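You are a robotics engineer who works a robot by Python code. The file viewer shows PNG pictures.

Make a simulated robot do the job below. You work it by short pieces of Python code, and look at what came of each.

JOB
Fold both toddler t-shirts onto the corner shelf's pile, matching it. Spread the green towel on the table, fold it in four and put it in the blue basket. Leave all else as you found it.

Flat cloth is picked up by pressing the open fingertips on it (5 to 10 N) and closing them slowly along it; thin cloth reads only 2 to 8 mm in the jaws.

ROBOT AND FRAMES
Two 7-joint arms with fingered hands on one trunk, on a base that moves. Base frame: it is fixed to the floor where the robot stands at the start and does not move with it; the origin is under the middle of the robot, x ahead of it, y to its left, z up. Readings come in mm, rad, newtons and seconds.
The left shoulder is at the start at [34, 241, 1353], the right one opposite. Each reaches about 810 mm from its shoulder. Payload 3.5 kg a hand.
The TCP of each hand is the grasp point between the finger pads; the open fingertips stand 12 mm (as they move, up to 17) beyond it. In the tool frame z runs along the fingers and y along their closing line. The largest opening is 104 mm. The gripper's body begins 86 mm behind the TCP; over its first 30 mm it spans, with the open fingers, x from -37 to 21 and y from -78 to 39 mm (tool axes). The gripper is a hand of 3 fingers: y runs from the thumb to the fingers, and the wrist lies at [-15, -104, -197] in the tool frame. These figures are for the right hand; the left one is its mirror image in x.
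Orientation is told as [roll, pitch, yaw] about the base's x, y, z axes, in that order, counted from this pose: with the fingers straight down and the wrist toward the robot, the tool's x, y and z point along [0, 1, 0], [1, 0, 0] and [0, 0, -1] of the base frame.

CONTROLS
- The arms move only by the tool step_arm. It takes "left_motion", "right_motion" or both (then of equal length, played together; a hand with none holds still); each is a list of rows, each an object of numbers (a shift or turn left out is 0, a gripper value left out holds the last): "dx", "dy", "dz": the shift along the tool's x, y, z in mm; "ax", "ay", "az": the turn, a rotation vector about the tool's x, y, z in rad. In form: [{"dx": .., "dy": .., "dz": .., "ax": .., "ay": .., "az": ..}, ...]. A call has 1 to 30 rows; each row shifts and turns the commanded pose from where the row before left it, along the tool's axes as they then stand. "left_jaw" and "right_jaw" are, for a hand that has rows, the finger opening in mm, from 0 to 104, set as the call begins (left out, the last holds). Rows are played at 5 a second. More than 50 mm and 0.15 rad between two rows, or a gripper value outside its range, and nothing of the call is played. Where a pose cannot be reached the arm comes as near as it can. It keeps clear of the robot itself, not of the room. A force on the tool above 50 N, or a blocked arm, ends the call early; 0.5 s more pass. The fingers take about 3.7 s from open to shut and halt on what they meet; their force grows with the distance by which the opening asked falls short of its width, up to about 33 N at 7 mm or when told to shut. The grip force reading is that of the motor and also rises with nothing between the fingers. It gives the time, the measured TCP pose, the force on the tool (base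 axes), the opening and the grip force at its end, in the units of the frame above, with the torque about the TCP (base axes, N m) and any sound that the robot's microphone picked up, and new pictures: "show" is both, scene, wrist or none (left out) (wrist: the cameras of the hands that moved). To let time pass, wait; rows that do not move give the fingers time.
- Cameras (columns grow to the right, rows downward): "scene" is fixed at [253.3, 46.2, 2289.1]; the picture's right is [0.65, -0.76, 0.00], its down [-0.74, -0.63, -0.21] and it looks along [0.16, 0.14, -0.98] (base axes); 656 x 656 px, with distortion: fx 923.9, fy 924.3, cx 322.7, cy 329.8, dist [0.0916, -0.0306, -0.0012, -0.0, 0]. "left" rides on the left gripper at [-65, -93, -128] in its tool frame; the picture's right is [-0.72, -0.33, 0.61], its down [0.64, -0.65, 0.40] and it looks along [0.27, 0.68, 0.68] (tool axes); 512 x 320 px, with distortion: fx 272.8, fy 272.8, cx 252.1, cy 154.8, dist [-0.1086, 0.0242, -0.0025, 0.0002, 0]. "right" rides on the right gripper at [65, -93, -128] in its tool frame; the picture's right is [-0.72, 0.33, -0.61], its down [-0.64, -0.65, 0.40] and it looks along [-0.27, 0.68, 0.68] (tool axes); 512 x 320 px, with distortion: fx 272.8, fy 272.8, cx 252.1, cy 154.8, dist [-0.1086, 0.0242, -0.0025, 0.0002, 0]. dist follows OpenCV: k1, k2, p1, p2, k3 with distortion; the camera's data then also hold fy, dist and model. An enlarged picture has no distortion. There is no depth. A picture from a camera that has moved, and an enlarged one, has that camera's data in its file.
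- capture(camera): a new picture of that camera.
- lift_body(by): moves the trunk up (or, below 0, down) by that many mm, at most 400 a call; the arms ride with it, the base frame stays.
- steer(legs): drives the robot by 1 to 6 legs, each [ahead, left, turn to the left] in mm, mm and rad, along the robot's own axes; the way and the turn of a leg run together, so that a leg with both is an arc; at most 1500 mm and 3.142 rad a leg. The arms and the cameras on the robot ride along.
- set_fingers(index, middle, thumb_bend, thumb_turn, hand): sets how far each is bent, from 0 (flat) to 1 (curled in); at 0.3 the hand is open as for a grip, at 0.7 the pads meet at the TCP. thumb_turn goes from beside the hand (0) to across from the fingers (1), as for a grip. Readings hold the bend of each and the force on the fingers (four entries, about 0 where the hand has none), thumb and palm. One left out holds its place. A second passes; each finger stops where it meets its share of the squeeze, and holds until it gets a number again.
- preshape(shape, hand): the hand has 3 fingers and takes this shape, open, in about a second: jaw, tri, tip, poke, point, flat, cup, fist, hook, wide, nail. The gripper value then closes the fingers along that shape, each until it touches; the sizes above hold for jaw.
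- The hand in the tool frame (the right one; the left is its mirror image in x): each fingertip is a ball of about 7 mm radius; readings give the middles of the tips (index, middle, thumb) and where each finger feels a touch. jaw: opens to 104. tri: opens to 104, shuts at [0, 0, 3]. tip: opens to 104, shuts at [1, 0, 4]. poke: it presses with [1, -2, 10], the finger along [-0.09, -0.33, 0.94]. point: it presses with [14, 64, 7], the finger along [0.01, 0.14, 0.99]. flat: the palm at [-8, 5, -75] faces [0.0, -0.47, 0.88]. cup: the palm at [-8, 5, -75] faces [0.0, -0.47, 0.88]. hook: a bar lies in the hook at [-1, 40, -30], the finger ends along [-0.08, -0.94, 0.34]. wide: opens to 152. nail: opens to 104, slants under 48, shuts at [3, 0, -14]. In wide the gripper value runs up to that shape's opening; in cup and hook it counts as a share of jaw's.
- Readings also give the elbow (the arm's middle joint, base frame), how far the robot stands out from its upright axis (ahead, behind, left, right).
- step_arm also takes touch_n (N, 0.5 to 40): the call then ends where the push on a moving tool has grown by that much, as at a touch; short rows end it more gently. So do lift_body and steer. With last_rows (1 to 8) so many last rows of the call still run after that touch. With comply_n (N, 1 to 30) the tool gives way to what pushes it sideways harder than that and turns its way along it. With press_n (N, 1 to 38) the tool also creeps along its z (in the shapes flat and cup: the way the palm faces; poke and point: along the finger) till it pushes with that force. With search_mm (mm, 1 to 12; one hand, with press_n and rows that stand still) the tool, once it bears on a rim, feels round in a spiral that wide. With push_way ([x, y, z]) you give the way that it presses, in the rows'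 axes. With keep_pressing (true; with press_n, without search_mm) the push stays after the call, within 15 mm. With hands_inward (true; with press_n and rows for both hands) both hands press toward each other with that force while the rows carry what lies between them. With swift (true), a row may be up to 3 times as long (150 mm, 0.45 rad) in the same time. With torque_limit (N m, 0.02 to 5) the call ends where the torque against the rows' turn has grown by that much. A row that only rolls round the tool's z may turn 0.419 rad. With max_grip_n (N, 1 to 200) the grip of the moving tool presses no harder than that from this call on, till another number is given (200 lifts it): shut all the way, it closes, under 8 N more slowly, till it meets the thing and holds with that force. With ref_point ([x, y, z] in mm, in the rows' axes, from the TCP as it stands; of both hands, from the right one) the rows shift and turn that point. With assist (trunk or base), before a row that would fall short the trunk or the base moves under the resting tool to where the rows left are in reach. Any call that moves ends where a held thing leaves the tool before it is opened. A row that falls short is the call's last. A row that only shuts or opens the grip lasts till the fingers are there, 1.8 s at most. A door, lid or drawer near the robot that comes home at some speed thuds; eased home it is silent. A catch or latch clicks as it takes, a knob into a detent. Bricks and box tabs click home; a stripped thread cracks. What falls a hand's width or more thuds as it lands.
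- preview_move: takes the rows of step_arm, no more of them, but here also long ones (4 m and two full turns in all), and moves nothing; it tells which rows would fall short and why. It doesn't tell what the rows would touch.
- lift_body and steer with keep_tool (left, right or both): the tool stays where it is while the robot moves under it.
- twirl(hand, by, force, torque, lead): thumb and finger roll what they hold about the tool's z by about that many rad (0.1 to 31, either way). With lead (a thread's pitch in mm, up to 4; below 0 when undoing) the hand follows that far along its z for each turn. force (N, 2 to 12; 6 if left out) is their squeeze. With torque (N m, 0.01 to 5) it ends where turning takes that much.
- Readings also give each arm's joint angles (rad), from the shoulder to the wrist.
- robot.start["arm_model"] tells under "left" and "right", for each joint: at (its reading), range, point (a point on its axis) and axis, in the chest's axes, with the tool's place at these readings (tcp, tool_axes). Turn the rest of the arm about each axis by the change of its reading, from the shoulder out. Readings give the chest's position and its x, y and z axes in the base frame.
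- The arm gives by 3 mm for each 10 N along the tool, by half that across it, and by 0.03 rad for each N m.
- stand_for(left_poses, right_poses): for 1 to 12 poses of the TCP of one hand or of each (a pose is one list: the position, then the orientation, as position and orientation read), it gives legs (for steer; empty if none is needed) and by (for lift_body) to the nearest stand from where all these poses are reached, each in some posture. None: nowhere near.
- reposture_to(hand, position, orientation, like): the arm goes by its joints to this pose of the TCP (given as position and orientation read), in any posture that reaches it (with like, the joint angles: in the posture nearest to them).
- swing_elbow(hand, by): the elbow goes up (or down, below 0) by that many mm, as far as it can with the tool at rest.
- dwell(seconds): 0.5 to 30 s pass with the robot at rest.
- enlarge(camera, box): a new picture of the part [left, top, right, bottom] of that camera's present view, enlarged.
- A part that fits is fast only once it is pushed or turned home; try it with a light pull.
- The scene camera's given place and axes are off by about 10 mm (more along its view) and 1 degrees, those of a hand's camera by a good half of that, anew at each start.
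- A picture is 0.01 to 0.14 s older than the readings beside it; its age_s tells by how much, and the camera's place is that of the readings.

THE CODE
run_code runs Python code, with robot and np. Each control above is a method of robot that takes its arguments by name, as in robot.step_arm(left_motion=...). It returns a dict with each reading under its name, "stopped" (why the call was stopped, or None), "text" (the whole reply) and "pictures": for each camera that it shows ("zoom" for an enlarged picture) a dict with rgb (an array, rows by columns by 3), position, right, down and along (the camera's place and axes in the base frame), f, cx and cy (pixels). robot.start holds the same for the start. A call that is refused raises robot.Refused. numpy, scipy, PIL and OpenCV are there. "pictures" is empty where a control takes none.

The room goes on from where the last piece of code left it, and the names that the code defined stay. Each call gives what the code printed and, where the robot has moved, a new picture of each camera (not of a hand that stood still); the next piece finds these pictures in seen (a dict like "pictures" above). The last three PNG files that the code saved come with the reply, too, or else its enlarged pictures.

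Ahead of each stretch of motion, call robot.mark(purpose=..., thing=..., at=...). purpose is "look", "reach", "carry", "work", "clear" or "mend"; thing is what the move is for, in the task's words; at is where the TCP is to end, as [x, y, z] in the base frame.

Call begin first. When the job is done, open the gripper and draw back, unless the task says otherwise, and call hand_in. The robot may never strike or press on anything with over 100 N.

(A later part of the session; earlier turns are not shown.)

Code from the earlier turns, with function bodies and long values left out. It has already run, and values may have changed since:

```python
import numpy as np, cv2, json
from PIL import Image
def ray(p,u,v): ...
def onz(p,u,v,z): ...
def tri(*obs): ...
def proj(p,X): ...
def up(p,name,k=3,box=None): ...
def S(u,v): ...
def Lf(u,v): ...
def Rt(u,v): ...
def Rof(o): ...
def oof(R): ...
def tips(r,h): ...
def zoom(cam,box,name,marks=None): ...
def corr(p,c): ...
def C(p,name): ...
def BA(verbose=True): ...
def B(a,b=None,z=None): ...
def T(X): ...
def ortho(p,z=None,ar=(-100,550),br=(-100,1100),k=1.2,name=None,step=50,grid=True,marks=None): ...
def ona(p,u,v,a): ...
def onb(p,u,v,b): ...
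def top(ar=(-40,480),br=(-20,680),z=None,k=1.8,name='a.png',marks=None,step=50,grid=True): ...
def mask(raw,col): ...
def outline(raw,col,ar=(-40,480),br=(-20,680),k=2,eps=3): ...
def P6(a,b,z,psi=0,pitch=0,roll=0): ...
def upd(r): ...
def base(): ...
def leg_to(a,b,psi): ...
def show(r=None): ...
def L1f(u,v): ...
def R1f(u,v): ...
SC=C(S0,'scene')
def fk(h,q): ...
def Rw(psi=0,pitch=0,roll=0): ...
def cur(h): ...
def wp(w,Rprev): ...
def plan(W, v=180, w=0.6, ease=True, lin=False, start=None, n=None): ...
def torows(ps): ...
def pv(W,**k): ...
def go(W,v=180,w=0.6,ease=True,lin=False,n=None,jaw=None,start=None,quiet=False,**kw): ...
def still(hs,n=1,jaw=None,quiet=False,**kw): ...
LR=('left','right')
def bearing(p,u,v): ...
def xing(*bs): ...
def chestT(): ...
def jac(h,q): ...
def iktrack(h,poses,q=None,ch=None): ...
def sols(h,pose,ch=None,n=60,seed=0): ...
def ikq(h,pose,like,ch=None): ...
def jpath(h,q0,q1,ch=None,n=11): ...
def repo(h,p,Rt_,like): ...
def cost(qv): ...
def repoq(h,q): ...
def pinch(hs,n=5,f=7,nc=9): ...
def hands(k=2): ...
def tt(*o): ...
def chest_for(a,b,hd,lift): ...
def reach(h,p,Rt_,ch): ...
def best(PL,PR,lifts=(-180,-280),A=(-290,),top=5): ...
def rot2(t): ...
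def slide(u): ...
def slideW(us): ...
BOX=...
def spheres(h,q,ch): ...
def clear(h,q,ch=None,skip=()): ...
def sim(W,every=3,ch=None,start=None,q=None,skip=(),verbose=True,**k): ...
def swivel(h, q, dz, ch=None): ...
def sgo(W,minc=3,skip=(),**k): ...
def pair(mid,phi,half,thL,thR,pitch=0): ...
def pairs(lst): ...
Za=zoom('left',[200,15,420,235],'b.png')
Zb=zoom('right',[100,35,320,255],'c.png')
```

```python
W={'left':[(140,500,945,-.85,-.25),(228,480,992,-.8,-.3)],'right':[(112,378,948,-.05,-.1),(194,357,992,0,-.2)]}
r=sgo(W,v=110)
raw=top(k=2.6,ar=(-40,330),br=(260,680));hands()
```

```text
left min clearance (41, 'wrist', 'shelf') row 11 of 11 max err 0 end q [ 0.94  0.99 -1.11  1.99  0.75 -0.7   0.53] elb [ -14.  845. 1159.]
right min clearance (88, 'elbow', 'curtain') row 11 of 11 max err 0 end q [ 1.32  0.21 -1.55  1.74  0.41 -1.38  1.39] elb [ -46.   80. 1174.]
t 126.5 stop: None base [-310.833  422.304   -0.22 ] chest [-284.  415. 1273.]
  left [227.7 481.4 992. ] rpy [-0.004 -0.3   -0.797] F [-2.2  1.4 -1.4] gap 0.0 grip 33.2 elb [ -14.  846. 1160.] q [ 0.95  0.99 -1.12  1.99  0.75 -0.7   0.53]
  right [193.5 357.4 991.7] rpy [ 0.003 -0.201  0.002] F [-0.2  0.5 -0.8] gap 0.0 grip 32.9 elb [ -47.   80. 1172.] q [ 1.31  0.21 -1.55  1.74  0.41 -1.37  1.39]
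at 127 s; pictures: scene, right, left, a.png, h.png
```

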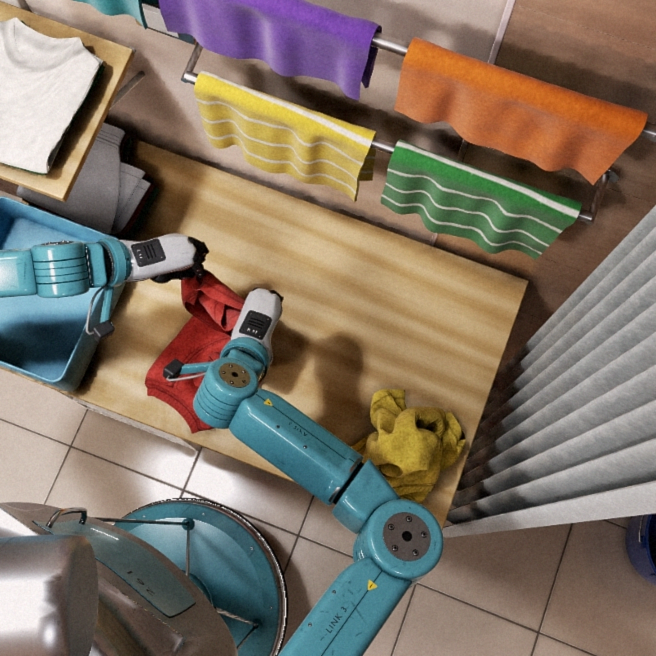

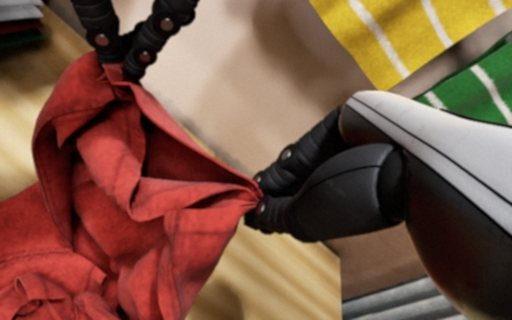

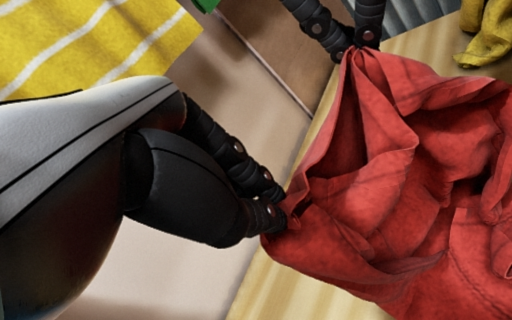

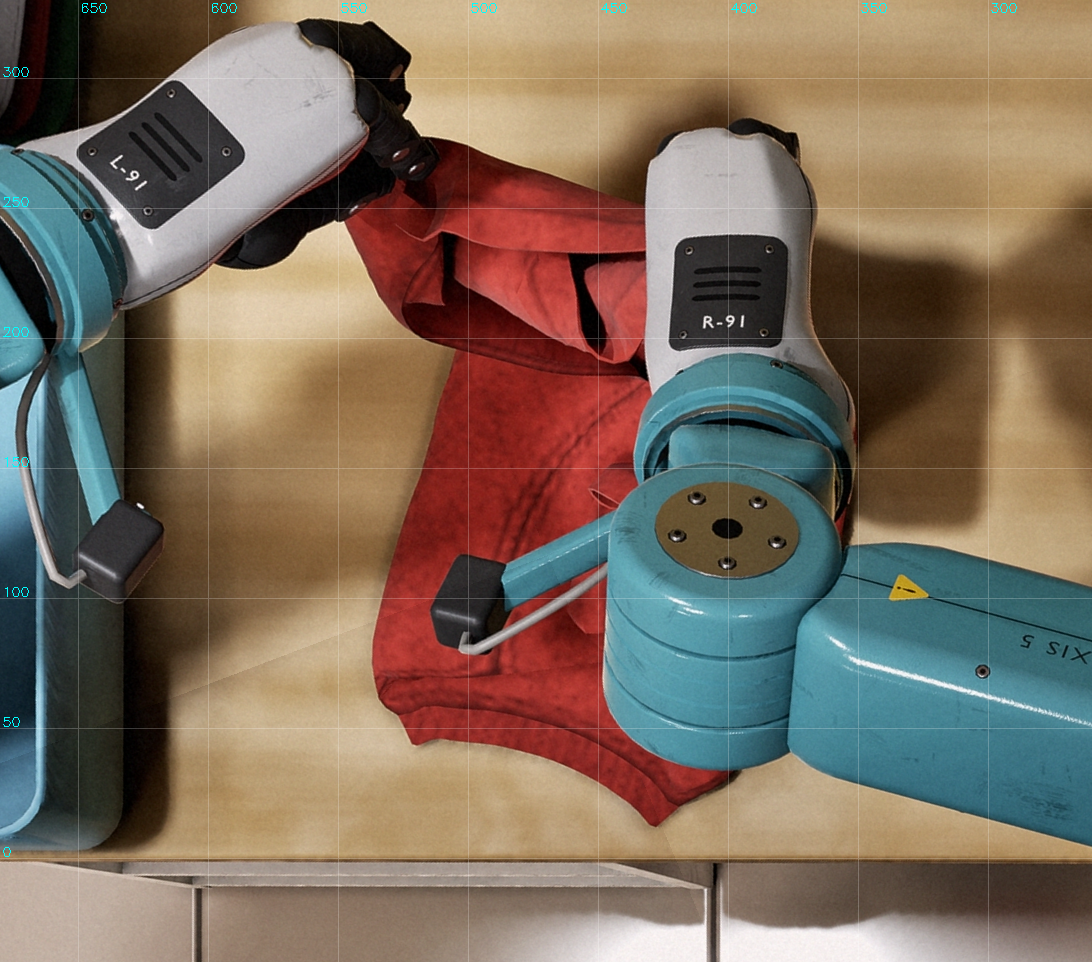

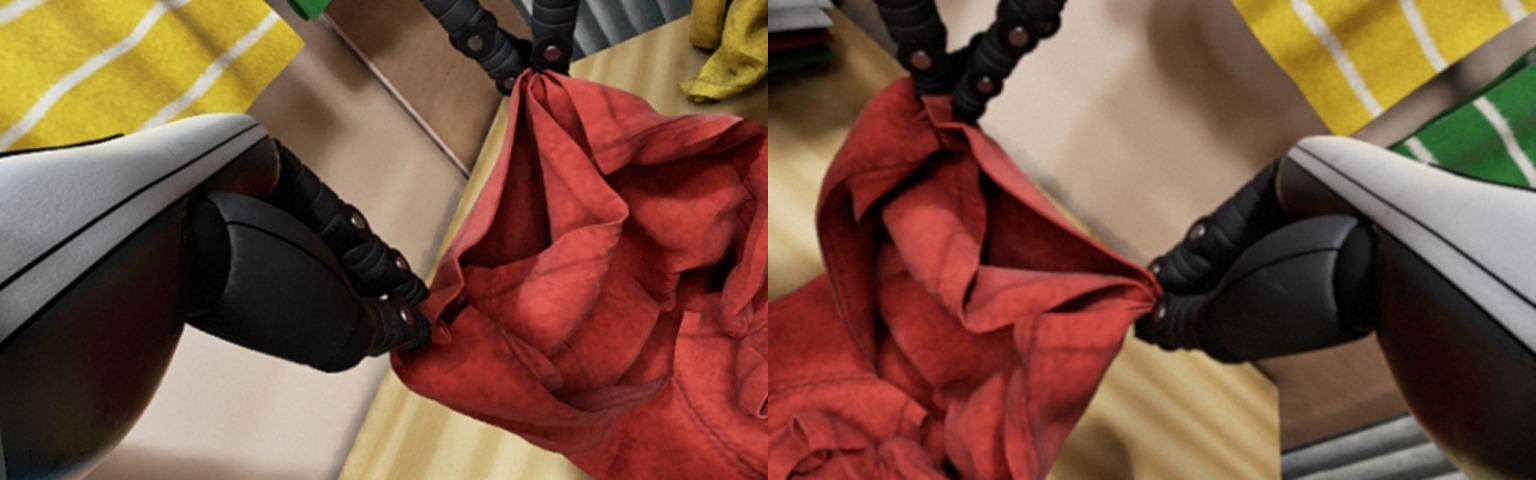

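```python
robot.mark(purpose='work',thing='red toddler t-shirt: fold in half',at=list(B(68,516,835)))
W={'left':[(150,497,955,-.82,-.3),(92,511,890,-.82,-.25),(68,516,836,-.82,-.2)],'right':[(120,374,955,0,-.25),(63,387,890,0,-.25),(42,391,836,0,-.25)]}
r=sgo(W,v=100)
raw=top(k=2.6,ar=(-40,330),br=(260,680));hands()
```

```text
left min clearance (32, 'wrist', 'basket') row 13 of 13 max err 0 end q [ 0.34  1.05 -1.12  2.15  0.01 -0.61  0.9 ] elb [-104.  877. 1108.]
right min clearance (88, 'elbow', 'curtain') row 0 of 13 max err 0 end q [ 0.95  0.17 -1.92  1.85 -0.12 -1.54  1.77] elb [-102.  105. 1070.]
t 130.5 stop: None base [-310.833  422.304   -0.22 ] chest [-284.  415. 1273.]
  left [ 68.  515.1 835.6] rpy [ 0.002 -0.204 -0.817] F [-0.9  1.8 -0.1] gap 0.0 grip 33.0 elb [-107.  876. 1106.] q [ 0.32  1.04 -1.1   2.15  0.   -0.61  0.89]
  right [ 41.5 391.1 836.2] rpy [-0.004 -0.248  0.002] F [ 0.4  0.4 -0.6] gap 0.0 grip 32.7 elb [-100.  105. 1072.] q [ 0.96  0.16 -1.93  1.85 -0.11 -1.54  1.77]
at 131 s; pictures: scene, right, left, a.png, h.png
```

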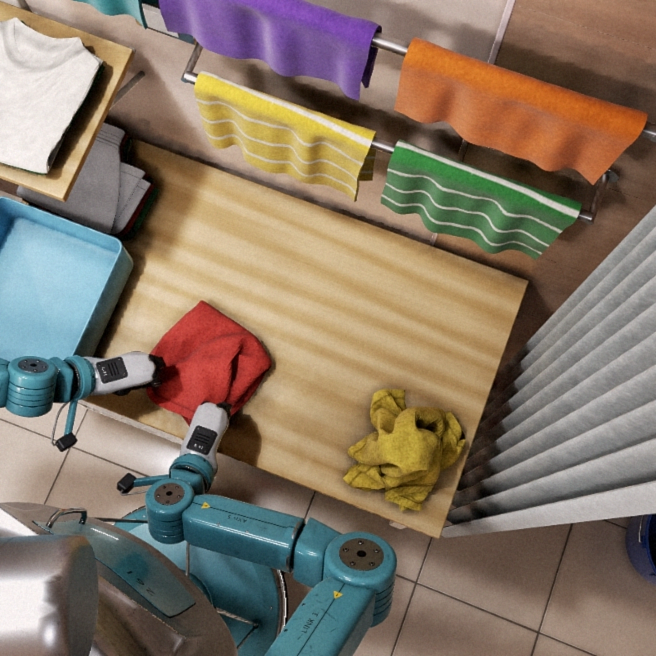

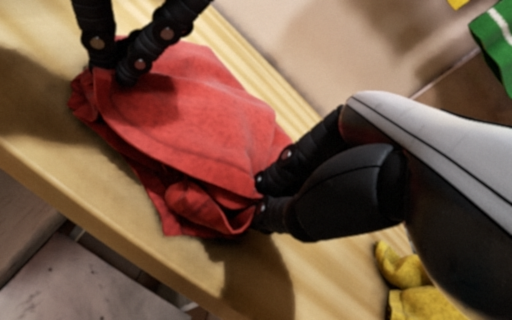

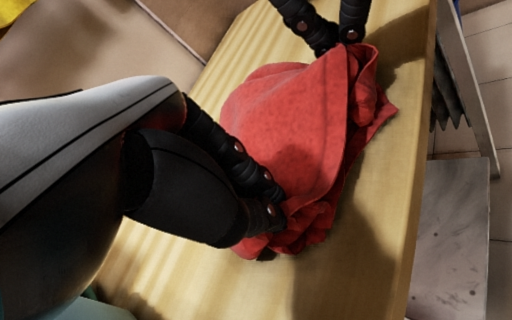

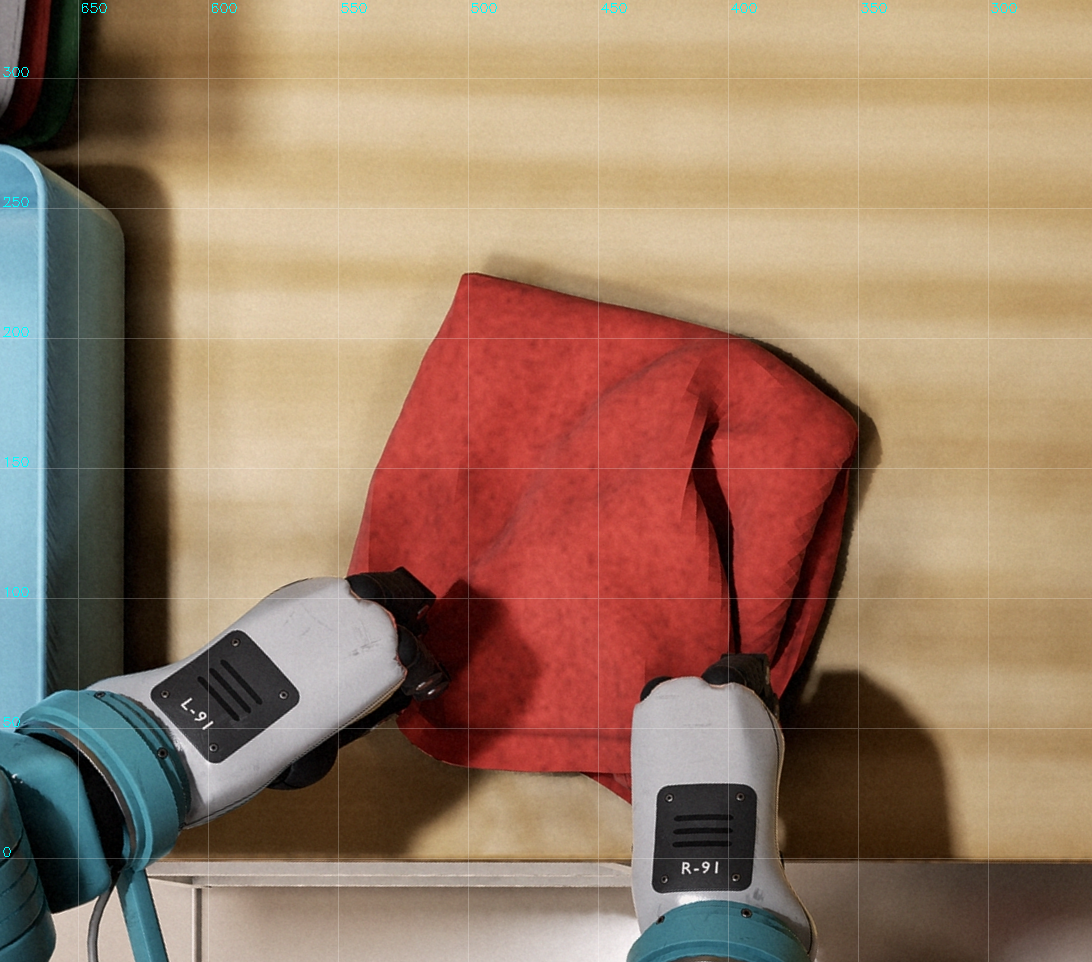

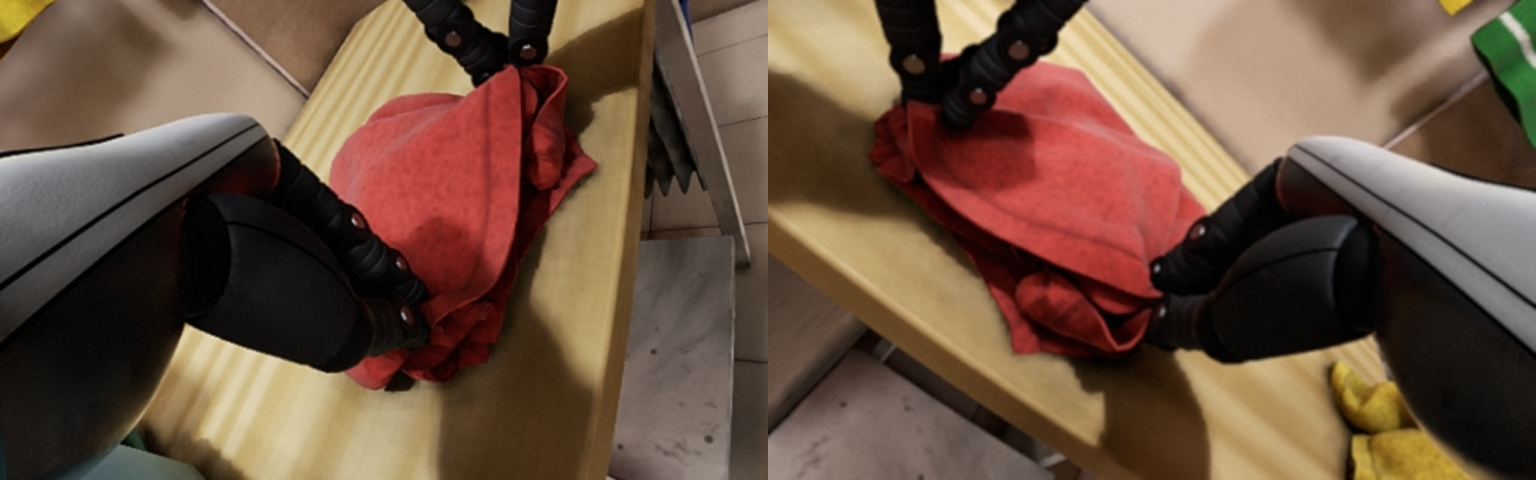

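```python
robot.mark(purpose='work',thing='red toddler t-shirt: press flat and slide its collar end over the table edge',at=list(B(47,505,825)))
r=still(LR,4,jaw=26,quiet=True)
W=pairs([((120,448,872),-.3,55,.42,.42),((120,448,838),-.3,55,.42,.42)])
W['left']=[(66,520,868,-.8,-.15)]+W['left'];W['right']=[(38,389,868,.03,-.15)]+W['right']
r=sgo(W,v=130,jaw=60)
r=still(LR,8,press_n=6)
raw=top(k=2.6,ar=(-70,300),br=(260,680));hands()
```

```text
left min clearance (32, 'wrist', 'basket') row 0 of 7 max err 0 end q [ 0.65  0.88 -1.17  1.96  0.47 -0.87  0.68] elb [ -45.  829. 1098.]
right min clearance (98, 'hand', 'table') row 0 of 7 max err 0 end q [ 1.1   0.14 -1.76  1.63  0.34 -1.22  1.45] elb [ -72.  108. 1107.]
t 133.9 stop: None base [-310.833  422.304   -0.22 ] chest [-284.  415. 1272.]
  left [136.7 500.4 837.8] rpy [-0.002  0.002 -0.722] F [0.1 0.7 0.8] gap 58.3 grip 0.1 elb [ -43.  830. 1099.] q [ 0.66  0.88 -1.18  1.96  0.48 -0.86  0.68]
  right [103.8 395.5 837.7] rpy [0.    0.005 0.117] F [ 0.1  0.5 -0.6] gap 58.6 grip 0.1 elb [ -73.  108. 1105.] q [ 1.09  0.14 -1.75  1.63  0.34 -1.23  1.44]
t 136.1 stop: None base [-310.833  422.304   -0.22 ] chest [-284.  415. 1272.]
  left [136.3 500.1 822.8] rpy [-0.002  0.    -0.722] F [0.3 1.5 1.3] gap 59.8 grip 0.0 elb [ -46.  825. 1093.] q [ 0.64  0.86 -1.19  1.91  0.44 -0.83  0.68]
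  right [103.8 395.3 821.4] rpy [0.002 0.    0.116] F [-0.3  0.2  4.8] gap 61.3 grip 0.1 elb [ -77.  111. 1096.] q [ 1.06  0.13 -1.76  1.58  0.3  -1.19  1.44]
at 136 s; pictures: scene, right, left, a.png, h.png
```

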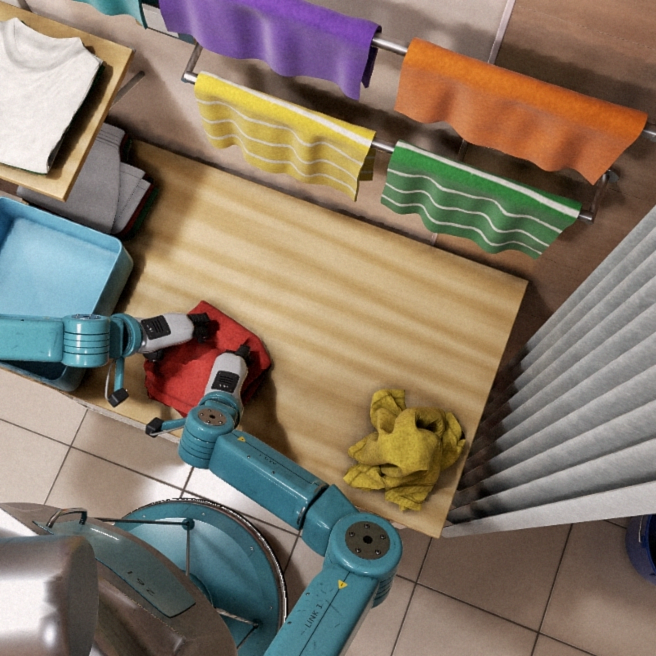

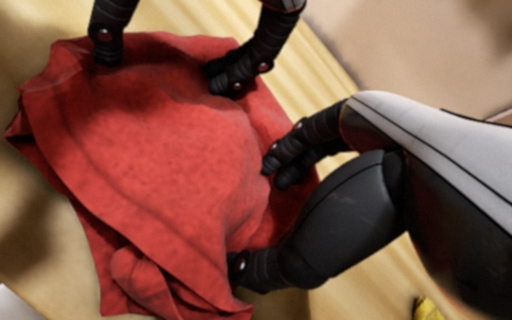

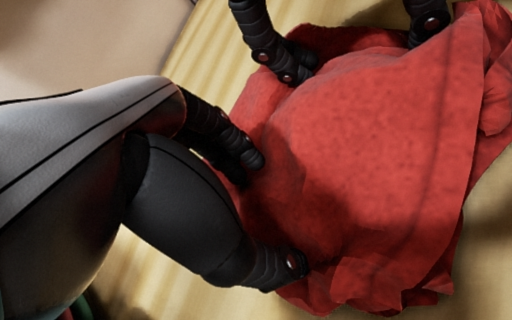

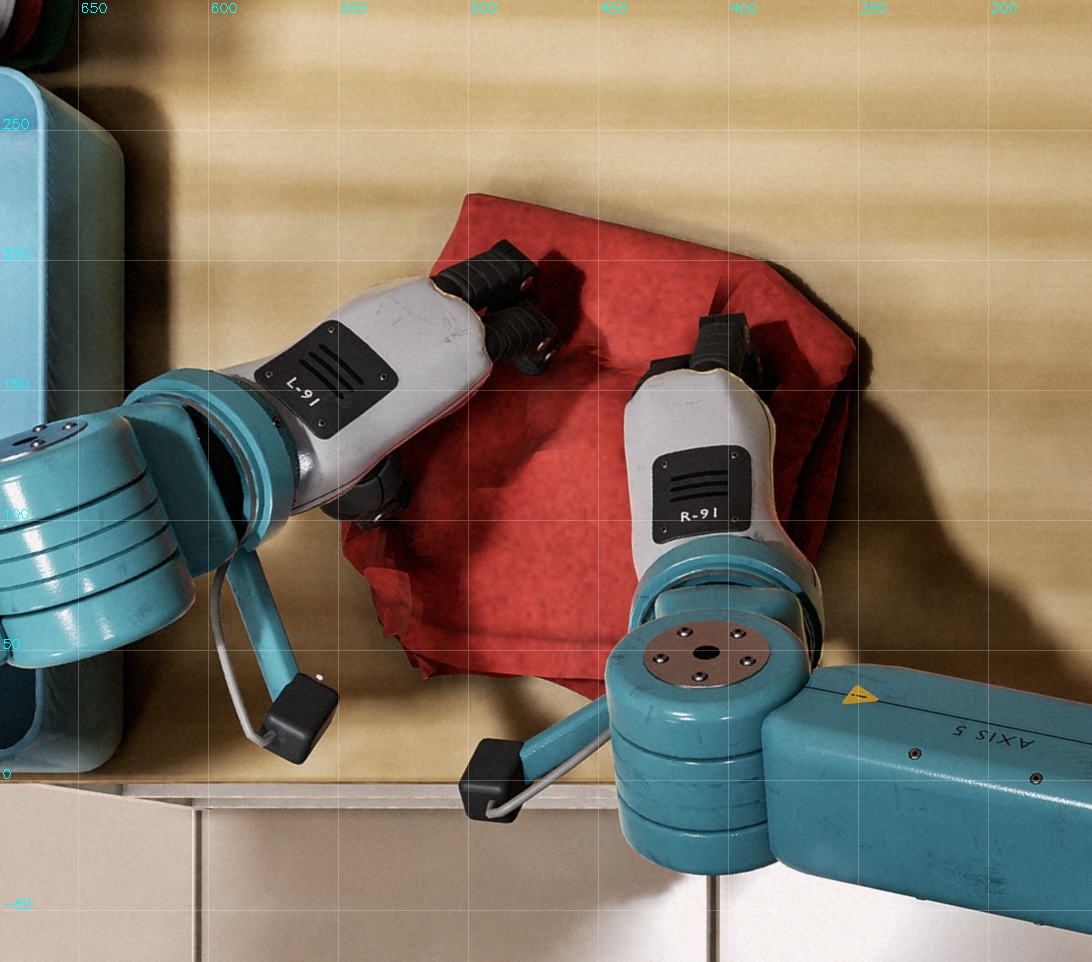

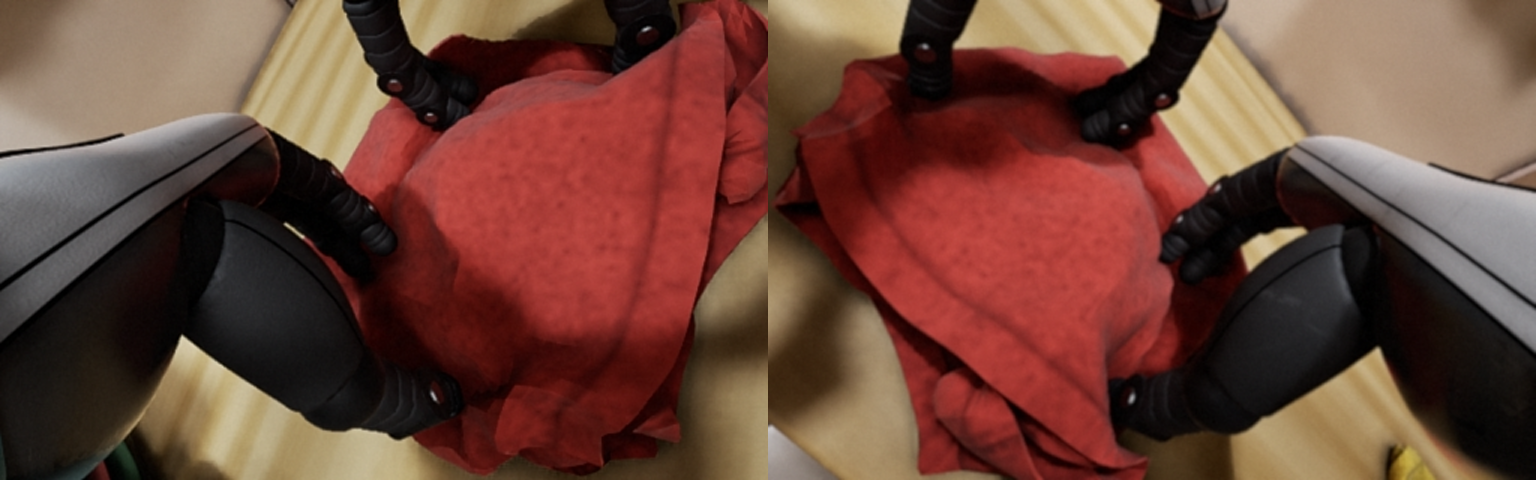

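```python
r=still(LR,3,press_n=6,quiet=True)
def pairs_keepz(lst):
    W=pairs([((m[0],m[1],0),*x) for m,*x in lst])
    return {h:[(w[0],w[1],cur(h)[0][2],*w[3:]) for w in W[h]] for h in W}
W=pairs_keepz([((84,450),-.14,55,.42,.42),((48,452),0.02,55,.42,.42)])
r=sgo(W,v=55,press_n=6)
raw=top(k=2.6,ar=(-100,270),br=(260,680));hands()
```

```text
left min clearance (56, 'wrist', 'basket') row 0 of 10 max err 0 end q [ 0.33  0.83 -1.13  2.19 -0.02 -1.19  1.14] elb [-104.  832. 1058.]
right min clearance (86, 'hand', 'table') row 0 of 10 max err 0 end q [ 1.09  0.24 -1.86  1.78  0.28 -1.06  1.3 ] elb [ -84.   77. 1105.]
t 139.7 stop: None base [-310.833  422.304   -0.22 ] chest [-284.  415. 1272.]
  left [ 49.7 506.5 817.7] rpy [-0.002 -0.005 -0.401] F [3.  0.  6.2] gap 59.8 grip 0.1 elb [-107.  832. 1056.] q [ 0.31  0.83 -1.11  2.18 -0.03 -1.18  1.12]
  right [ 51.7 397.  818.6] rpy [-0.002 -0.002  0.438] F [ 4.2 -0.2  7.9] gap 45.0 grip 1.1 elb [ -87.   77. 1100.] q [ 1.07  0.25 -1.84  1.77  0.28 -1.05  1.28]
at 141 s; pictures: scene, right, left, a.png, h.png
```

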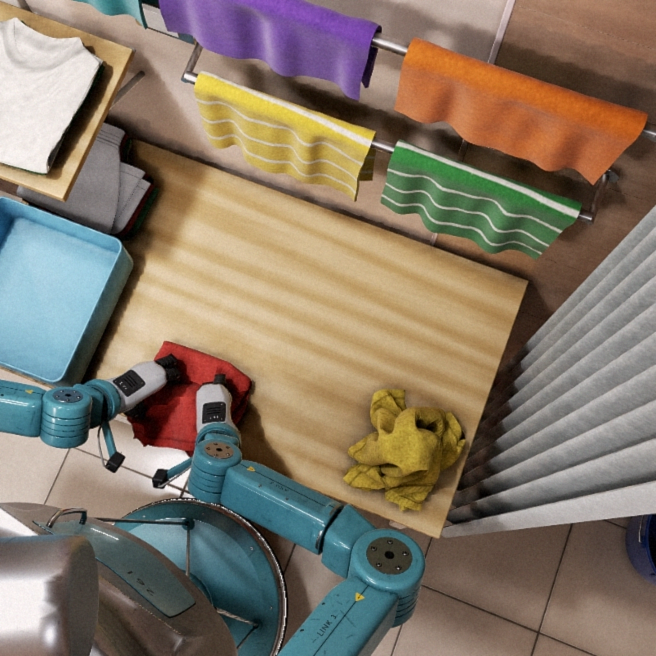

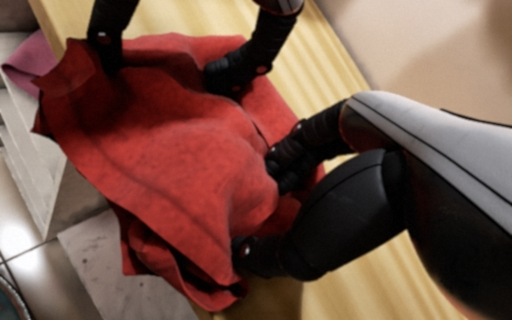

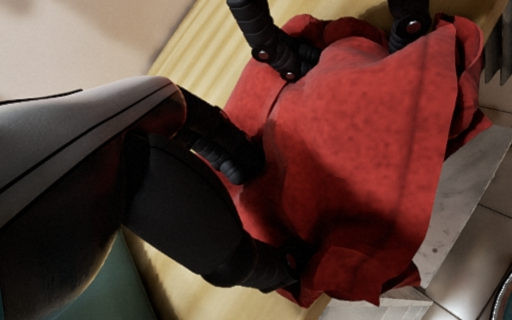

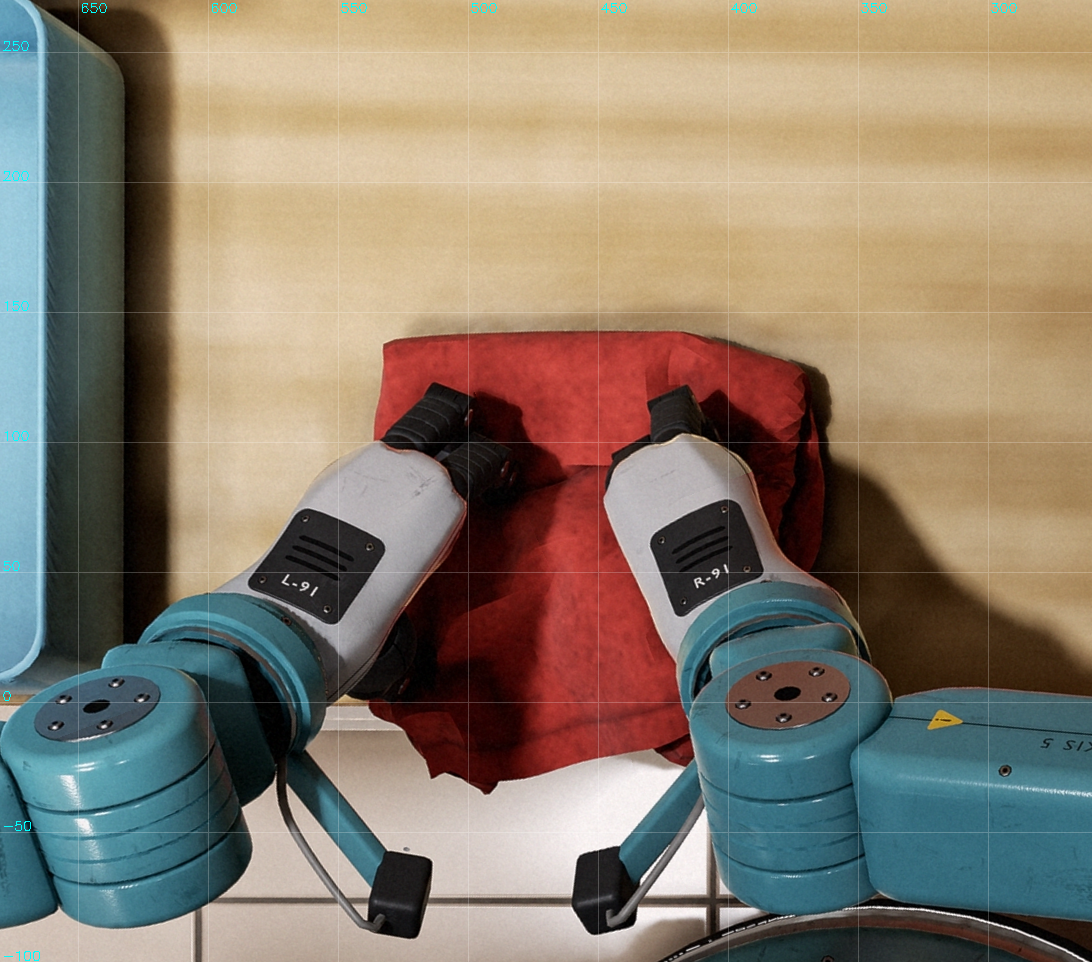

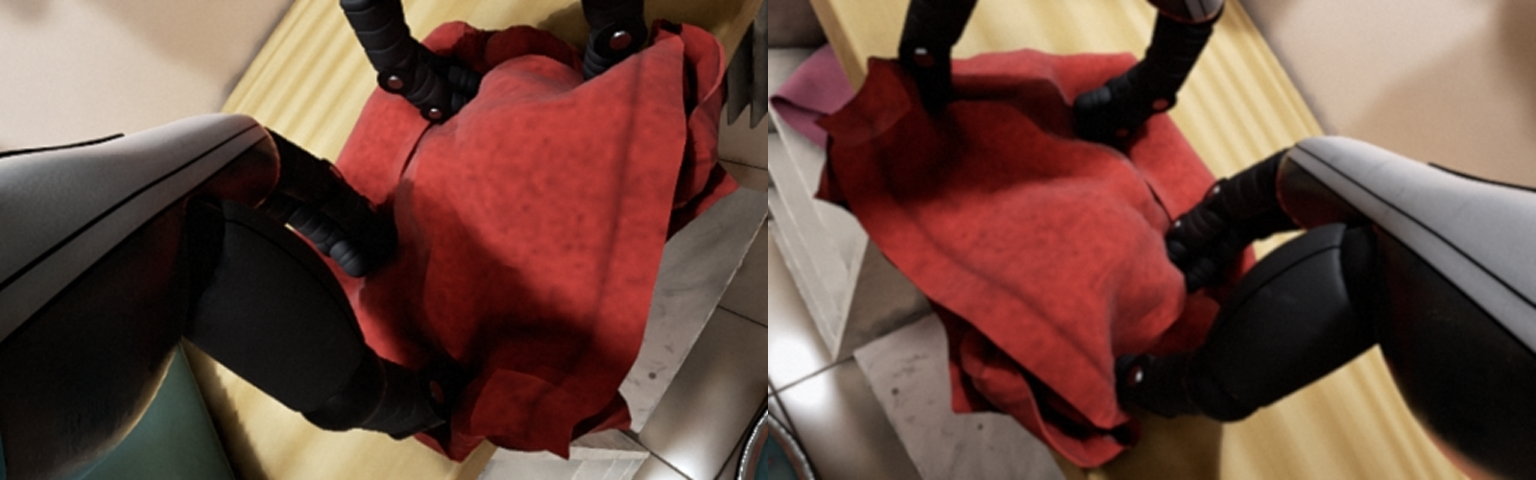

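```python
W={h:[tuple(cur(h)[0]+[-13,0,0])] for h in LR}
r=go(W,v=40,press_n=6,quiet=True)
robot.mark(purpose='reach',thing='folded red t-shirt, collar end',at=list(B(-10,500,812)))
r=sgo({'left':[(38,507,865,-.4),(10,525,895,-.45,-.1)],'right':[(40,397,865,.44),(10,378,895,.45,-.1)]},v=130,jaw=80,quiet=True)
r=upd(robot.steer(legs=[leg_to(-400,452,0)],keep_tool='both'));show()
raw=top(k=2.6,ar=(-100,270),br=(260,680));Za=zoom('left',[220,60,470,310],'b.png');Zb=zoom('right',[40,60,290,310],'c.png')
```

```text
left min clearance (63, 'wrist', 'basket') row 0 of 5 max err 12 end q [ 0.16  0.96 -1.01  2.49 -0.13 -1.25  1.11] elb [-132.  866. 1080.]
right min clearance (85, 'hand', 'table') row 0 of 5 max err 0 end q [ 1.13  0.4  -1.83  2.17  0.18 -1.26  1.34] elb [ -96.   33. 1119.]
Traceback (most recent call last):
  File "code54", line 5, in <module>
    r=sgo({'left':[(38,507,865,-.4),(10,525,895,-.45,-.1)],'right':[(40,397,865,.44),(10,378,895,.45,-.1)]},v=130,jaw=80,quiet=True)
  File "code39", line 6, in sgo
    if m<minc or max(x[2] for x in o)>6: raise RuntimeError('not run: %s clearance %s err %.0f'%(h,m,max(x[2] for x in o)))
                                         ^^^^^^^^^^^^^^^^^^^^^^^^^^^^^^^^^^^^^^^^^^^^^^^^^^^^^^^^^^^^^^^^^^^^^^^^^^^^^^^^^^
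RuntimeError: not run: left clearance 72 err 12
at 142 s; pictures: scene, right, left
```

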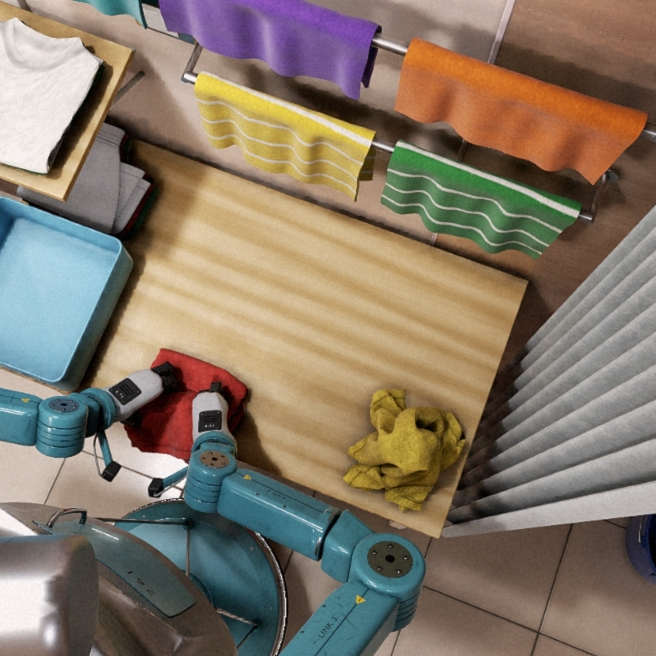

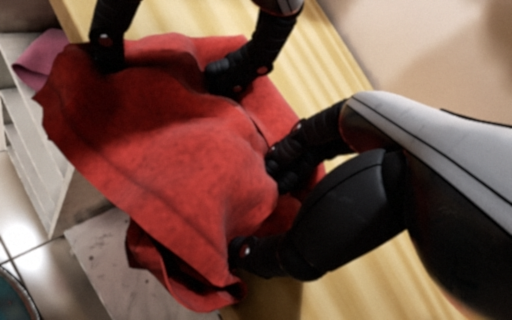

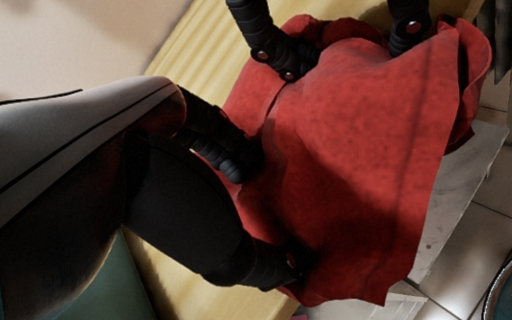

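```python
r=sgo({'left':[(38,507,875,-.4)],'right':[(40,397,875,.44)]},v=110,quiet=True)
r=upd(robot.steer(legs=[leg_to(-410,452,0)],keep_tool='both'));show()
r=sgo({'left':[(-35,535,890,-.5,-.45)],'right':[(-35,368,890,.5,-.45)]},v=130,jaw=84)
raw=top(k=2.6,ar=(-100,270),br=(260,680));Za=zoom('left',[200,0,470,270],'b.png');Zb=zoom('right',[40,0,310,270],'c.png')
```

```text
left min clearance (63, 'wrist', 'basket') row 0 of 4 max err 0 end q [ 0.35  0.86 -1.07  2.39  0.06 -1.36  1.1 ] elb [ -98.  838. 1066.]
right min clearance (85, 'hand', 'table') row 0 of 4 max err 0 end q [ 1.15  0.28 -1.79  1.96  0.37 -1.2   1.27] elb [ -77.   65. 1122.]
t 147.7 stop: None base [-411.819  452.471   -0.004] chest [-382.  451. 1273.]
  left [ 37.8 506.7 872. ] rpy [ 0.002  0.012 -0.398] F [-0.1  1.7  0.4] gap 57.7 grip 0.1 elb [-189.  802. 1049.] q [ 0.69  0.46 -1.1   1.86  0.33 -1.25  0.76]
  right [ 39.2 395.9 872. ] rpy [0.005 0.01  0.445] F [ 0.   0.3 -0.6] gap 58.7 grip 0.0 elb [-115.   79. 1153.] q [ 1.22  0.54 -1.74  1.85  0.48 -1.01  1.21]
left min clearance (83, 'thumb', 'basket') row 2 of 5 max err 0 end q [ 0.25  0.78 -1.06  2.22 -0.36 -0.8   1.03] elb [-308.  885. 1045.]
right min clearance (134, 'elbow', 'curtain') row 0 of 5 max err 0 end q [ 0.87  0.84 -1.77  2.22 -0.5  -1.    1.56] elb [-209.    4. 1111.]
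t 149.2 stop: None base [-411.914  452.504   -0.004] chest [-382.  451. 1273.]
  left [-35.4 534.8 890.6] rpy [-0.005 -0.45  -0.495] F [-2.7  0.1 -0.6] gap 82.0 grip 0.1 elb [-311.  884. 1043.] q [ 0.24  0.77 -1.04  2.22 -0.36 -0.8   1.02]
  right [-35.4 368.4 890.7] rpy [ 0.004 -0.449  0.501] F [ 0.3  0.2 -0.3] gap 86.0 grip 0.1 elb [-209.    4. 1111.] q [ 0.86  0.84 -1.76  2.22 -0.5  -1.    1.56]
at 149 s; pictures: scene, right, left, a.png, b.png, c.png
```

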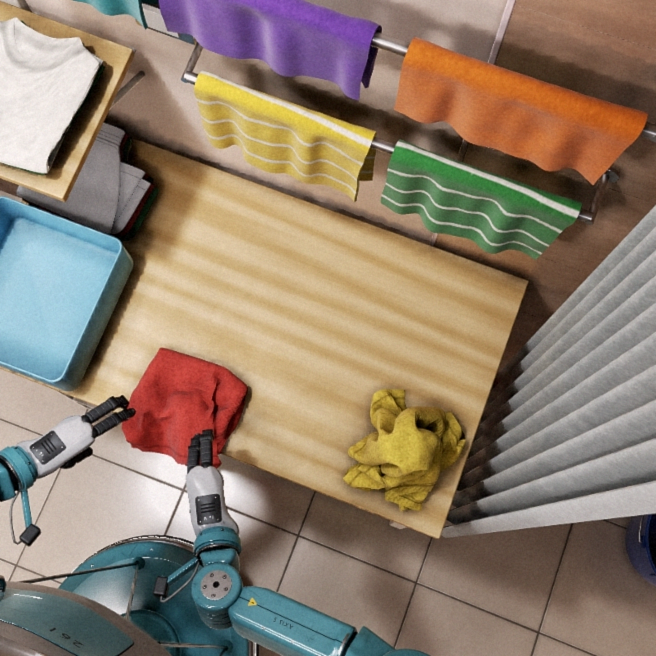

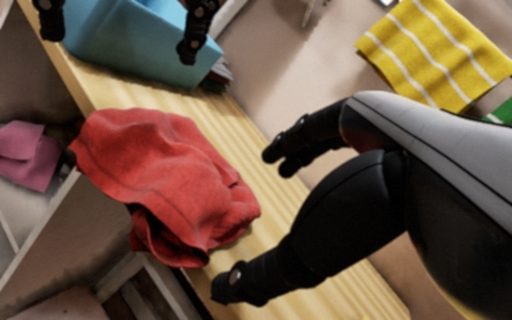

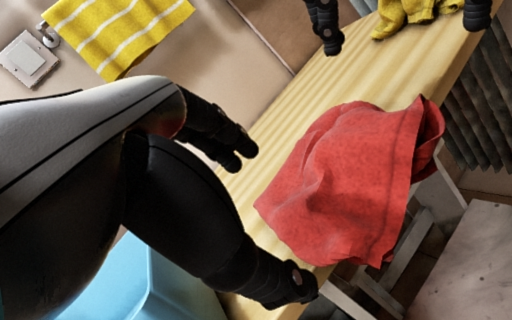

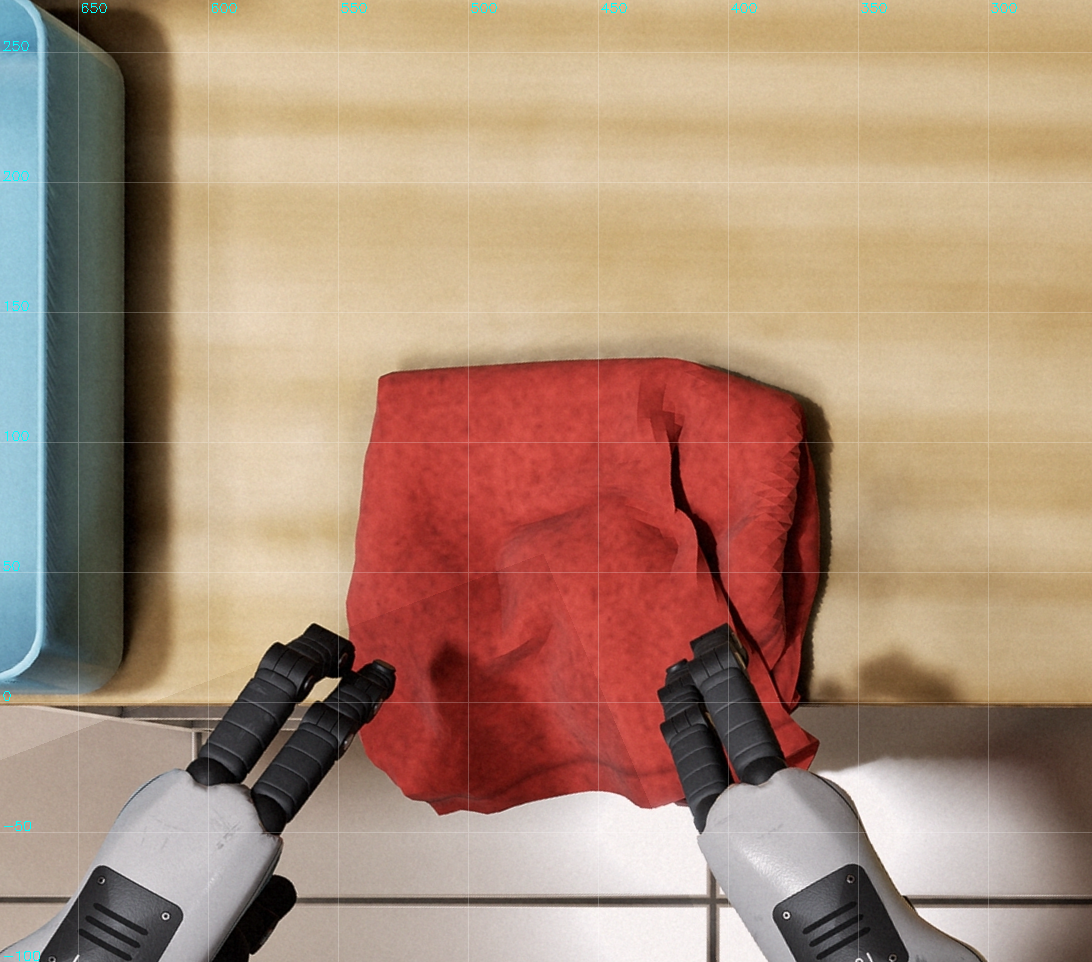

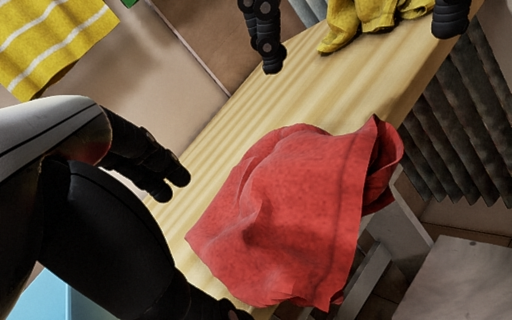

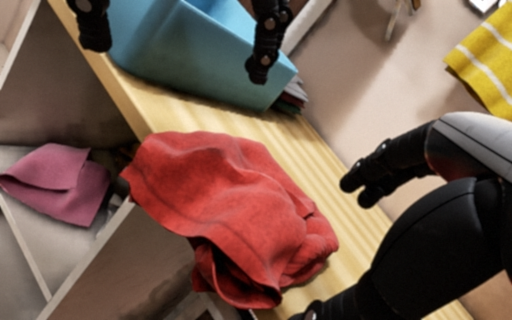

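```python
ZA,ZB=C(Za,'left'),C(Zb,'right');RR=C(seen['right'],'right');LL=C(seen['left'],'left')
print('panel front',xing(bearing(RR,40,232),bearing(SC,196,451)), xing(bearing(ZB,90,255),bearing(SC,196,455)),bearing(SC,196,451),bearing(ZB,90,255))
print('neck R',tt((Za,'left',394,199),(Zb,'right',192,285)))
print('hem corner R',tt((Za,'left',374,115),(Zb,'right',277,302)))
print('hem L',tt((Za,'left',327,311),(Zb,'right',120,175)))
for u,v in [(122,200),(135,205),(119,173)]: print(onb(ZB,u,v,505))
print('table edge',[T(onz(ZB,u,v,800)).round(0) for u,v in [(100,57),(140,125)]],[T(onz(ZA,u,v,800)).round(0) for u,v in [(470,10),(410,110)]])
```

```text
panel front [ 17. 535.] [  9. 534.] (array([-75.411, 140.827]), array([0.229, 0.973])) (array([-190.839,  361.896]), array([0.758, 0.652]))
neck R (array([-31., 412., 776.]), [0.6, 0.6])
hem corner R (array([-14., 364., 820.]), [2.8, 2.8])
hem L (array([-39., 514., 783.]), [0.9, 0.9])
[-33. 505. 762.]
[-18. 505. 753.]
[-51. 505. 796.]
table edge [array([ -6., 648., 800.]), array([-12., 556., 800.])] [array([-12., 202., 800.]), array([-19., 337., 800.])]
at 149 s; pictures: none, as the robot has not moved
```

```python
BOX['unit']=([5,500,0],[440,880,780])
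W={'left':[(-85,535,835,-.42,-1.0),(-72,527,792,-.4,-1.25),(-16,503,790,-.4,-1.25)],'right':[(-85,376,835,.42,-1.0),(-72,384,792,.4,-1.25),(-16,408,790,.4,-1.25)]}
sim(W,v=110,every=3);pv(W)
```

```text
left min clearance (64, 'fing', 'unit') row 11 of 11 max err 0 end q [ 0.16  0.22 -1.09  0.91 -2.38 -1.22  2.78] elb [-325.  734.  974.]
   0 [-35. 535. 891.] elb [-311.  884. 1043.] q [ 0.24  0.77 -1.05  2.22 -0.35 -0.8   1.02] err 0 0.0 (93, 'fing', 'basket')
   3 [-74. 535. 868.] elb [-419.  854. 1022.] q [-0.22  0.64 -0.81  2.06 -1.31 -0.47  1.58] err 0 0.0 (103, 'fing', 'basket')
   6 [-84. 534. 822.] elb [-398.  823. 1001.] q [-0.11  0.53 -1.01  1.54 -2.23 -0.93  2.49] err 0 0.0 (116, 'fing', 'basket')
   9 [-51. 518. 791.] elb [-350.  755.  975.] q [ 0.08  0.29 -1.09  1.01 -2.38 -1.25  2.74] err 0 0.0 (92, 'fing', 'unit')
   11 [-16. 503. 790.] elb [-325.  734.  974.] q [ 0.16  0.22 -1.09  0.91 -2.38 -1.22  2.78] err 0 0.0 (64, 'fing', 'unit')
right min clearance (69, 'hand', 'table') row 11 of 11 max err 0 end q [ 0.44  0.24 -1.76  0.89 -1.75 -1.48  2.63] elb [-262.  166.  989.]
   0 [-35. 368. 891.] elb [-210.    4. 1111.] q [ 0.86  0.85 -1.76  2.22 -0.5  -0.99  1.56] err 0 0.0 (159, 'hand', 'table')
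   3 [-74. 371. 868.] elb [-259.   13. 1067.] q [ 0.57  0.81 -1.78  2.06 -1.17 -1.1   1.87] err 0 0.0 (159, 'hand', 'table')
   6 [-84. 378. 822.] elb [-281.   69. 1016.] q [ 0.41  0.58 -1.8   1.53 -1.66 -1.37  2.28] err 0 0.0 (142, 'hand', 'table')
   9 [-51. 393. 791.] elb [-277.  144.  988.] q [ 0.39  0.31 -1.78  1.   -1.77 -1.53  2.57] err 0 0.0 (104, 'hand', 'table')
   11 [-16. 408. 790.] elb [-262.  166.  989.] q [ 0.44  0.24 -1.76  0.89 -1.75 -1.48  2.63] err 0 0.0 (69, 'hand', 'table')
10 rows: every row is in reach
left fingertips at the last pose, as now bent (base frame): [[214.0, 399.0, 835.0], [215.0, 416.0, 835.0], [182.0, 408.0, 741.0]]
right fingertips at the last pose, as now bent (base frame): [[237.0, 333.0, 834.0], [249.0, 320.0, 835.0], [218.0, 307.0, 741.0]]
at 149 s; pictures: scene
```

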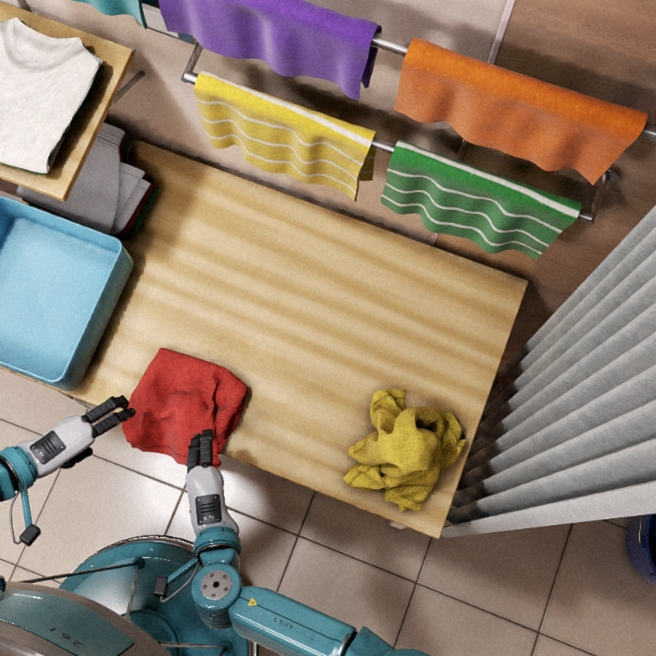

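```python
r=go(W,v=110,jaw=104)
hands();Za=zoom('left',[180,90,410,320],'b.png');Zb=zoom('right',[100,90,330,320],'c.png')
```

```text
t 151.9 stop: None base [-411.914  452.504   -0.004] chest [-382.  451. 1273.]
  left [-16.4 503.4 789.8] rpy [ 0.009 -1.251 -0.413] F [-8.2 -3.4 -1.5] gap 103.9 grip 0.1 elb [-317.  737.  975.] q [ 0.19  0.24 -1.17  0.91 -2.3  -1.25  2.75]
  right [-15.2 407.7 789.8] rpy [-0.012 -1.25   0.411] F [-0.3 -0.2  1.1] gap 100.8 grip 0.0 elb [-261.  165.  989.] q [ 0.44  0.24 -1.76  0.89 -1.75 -1.48  2.62]
at 152 s; pictures: scene, right, left, h.png, b.png, c.png
```

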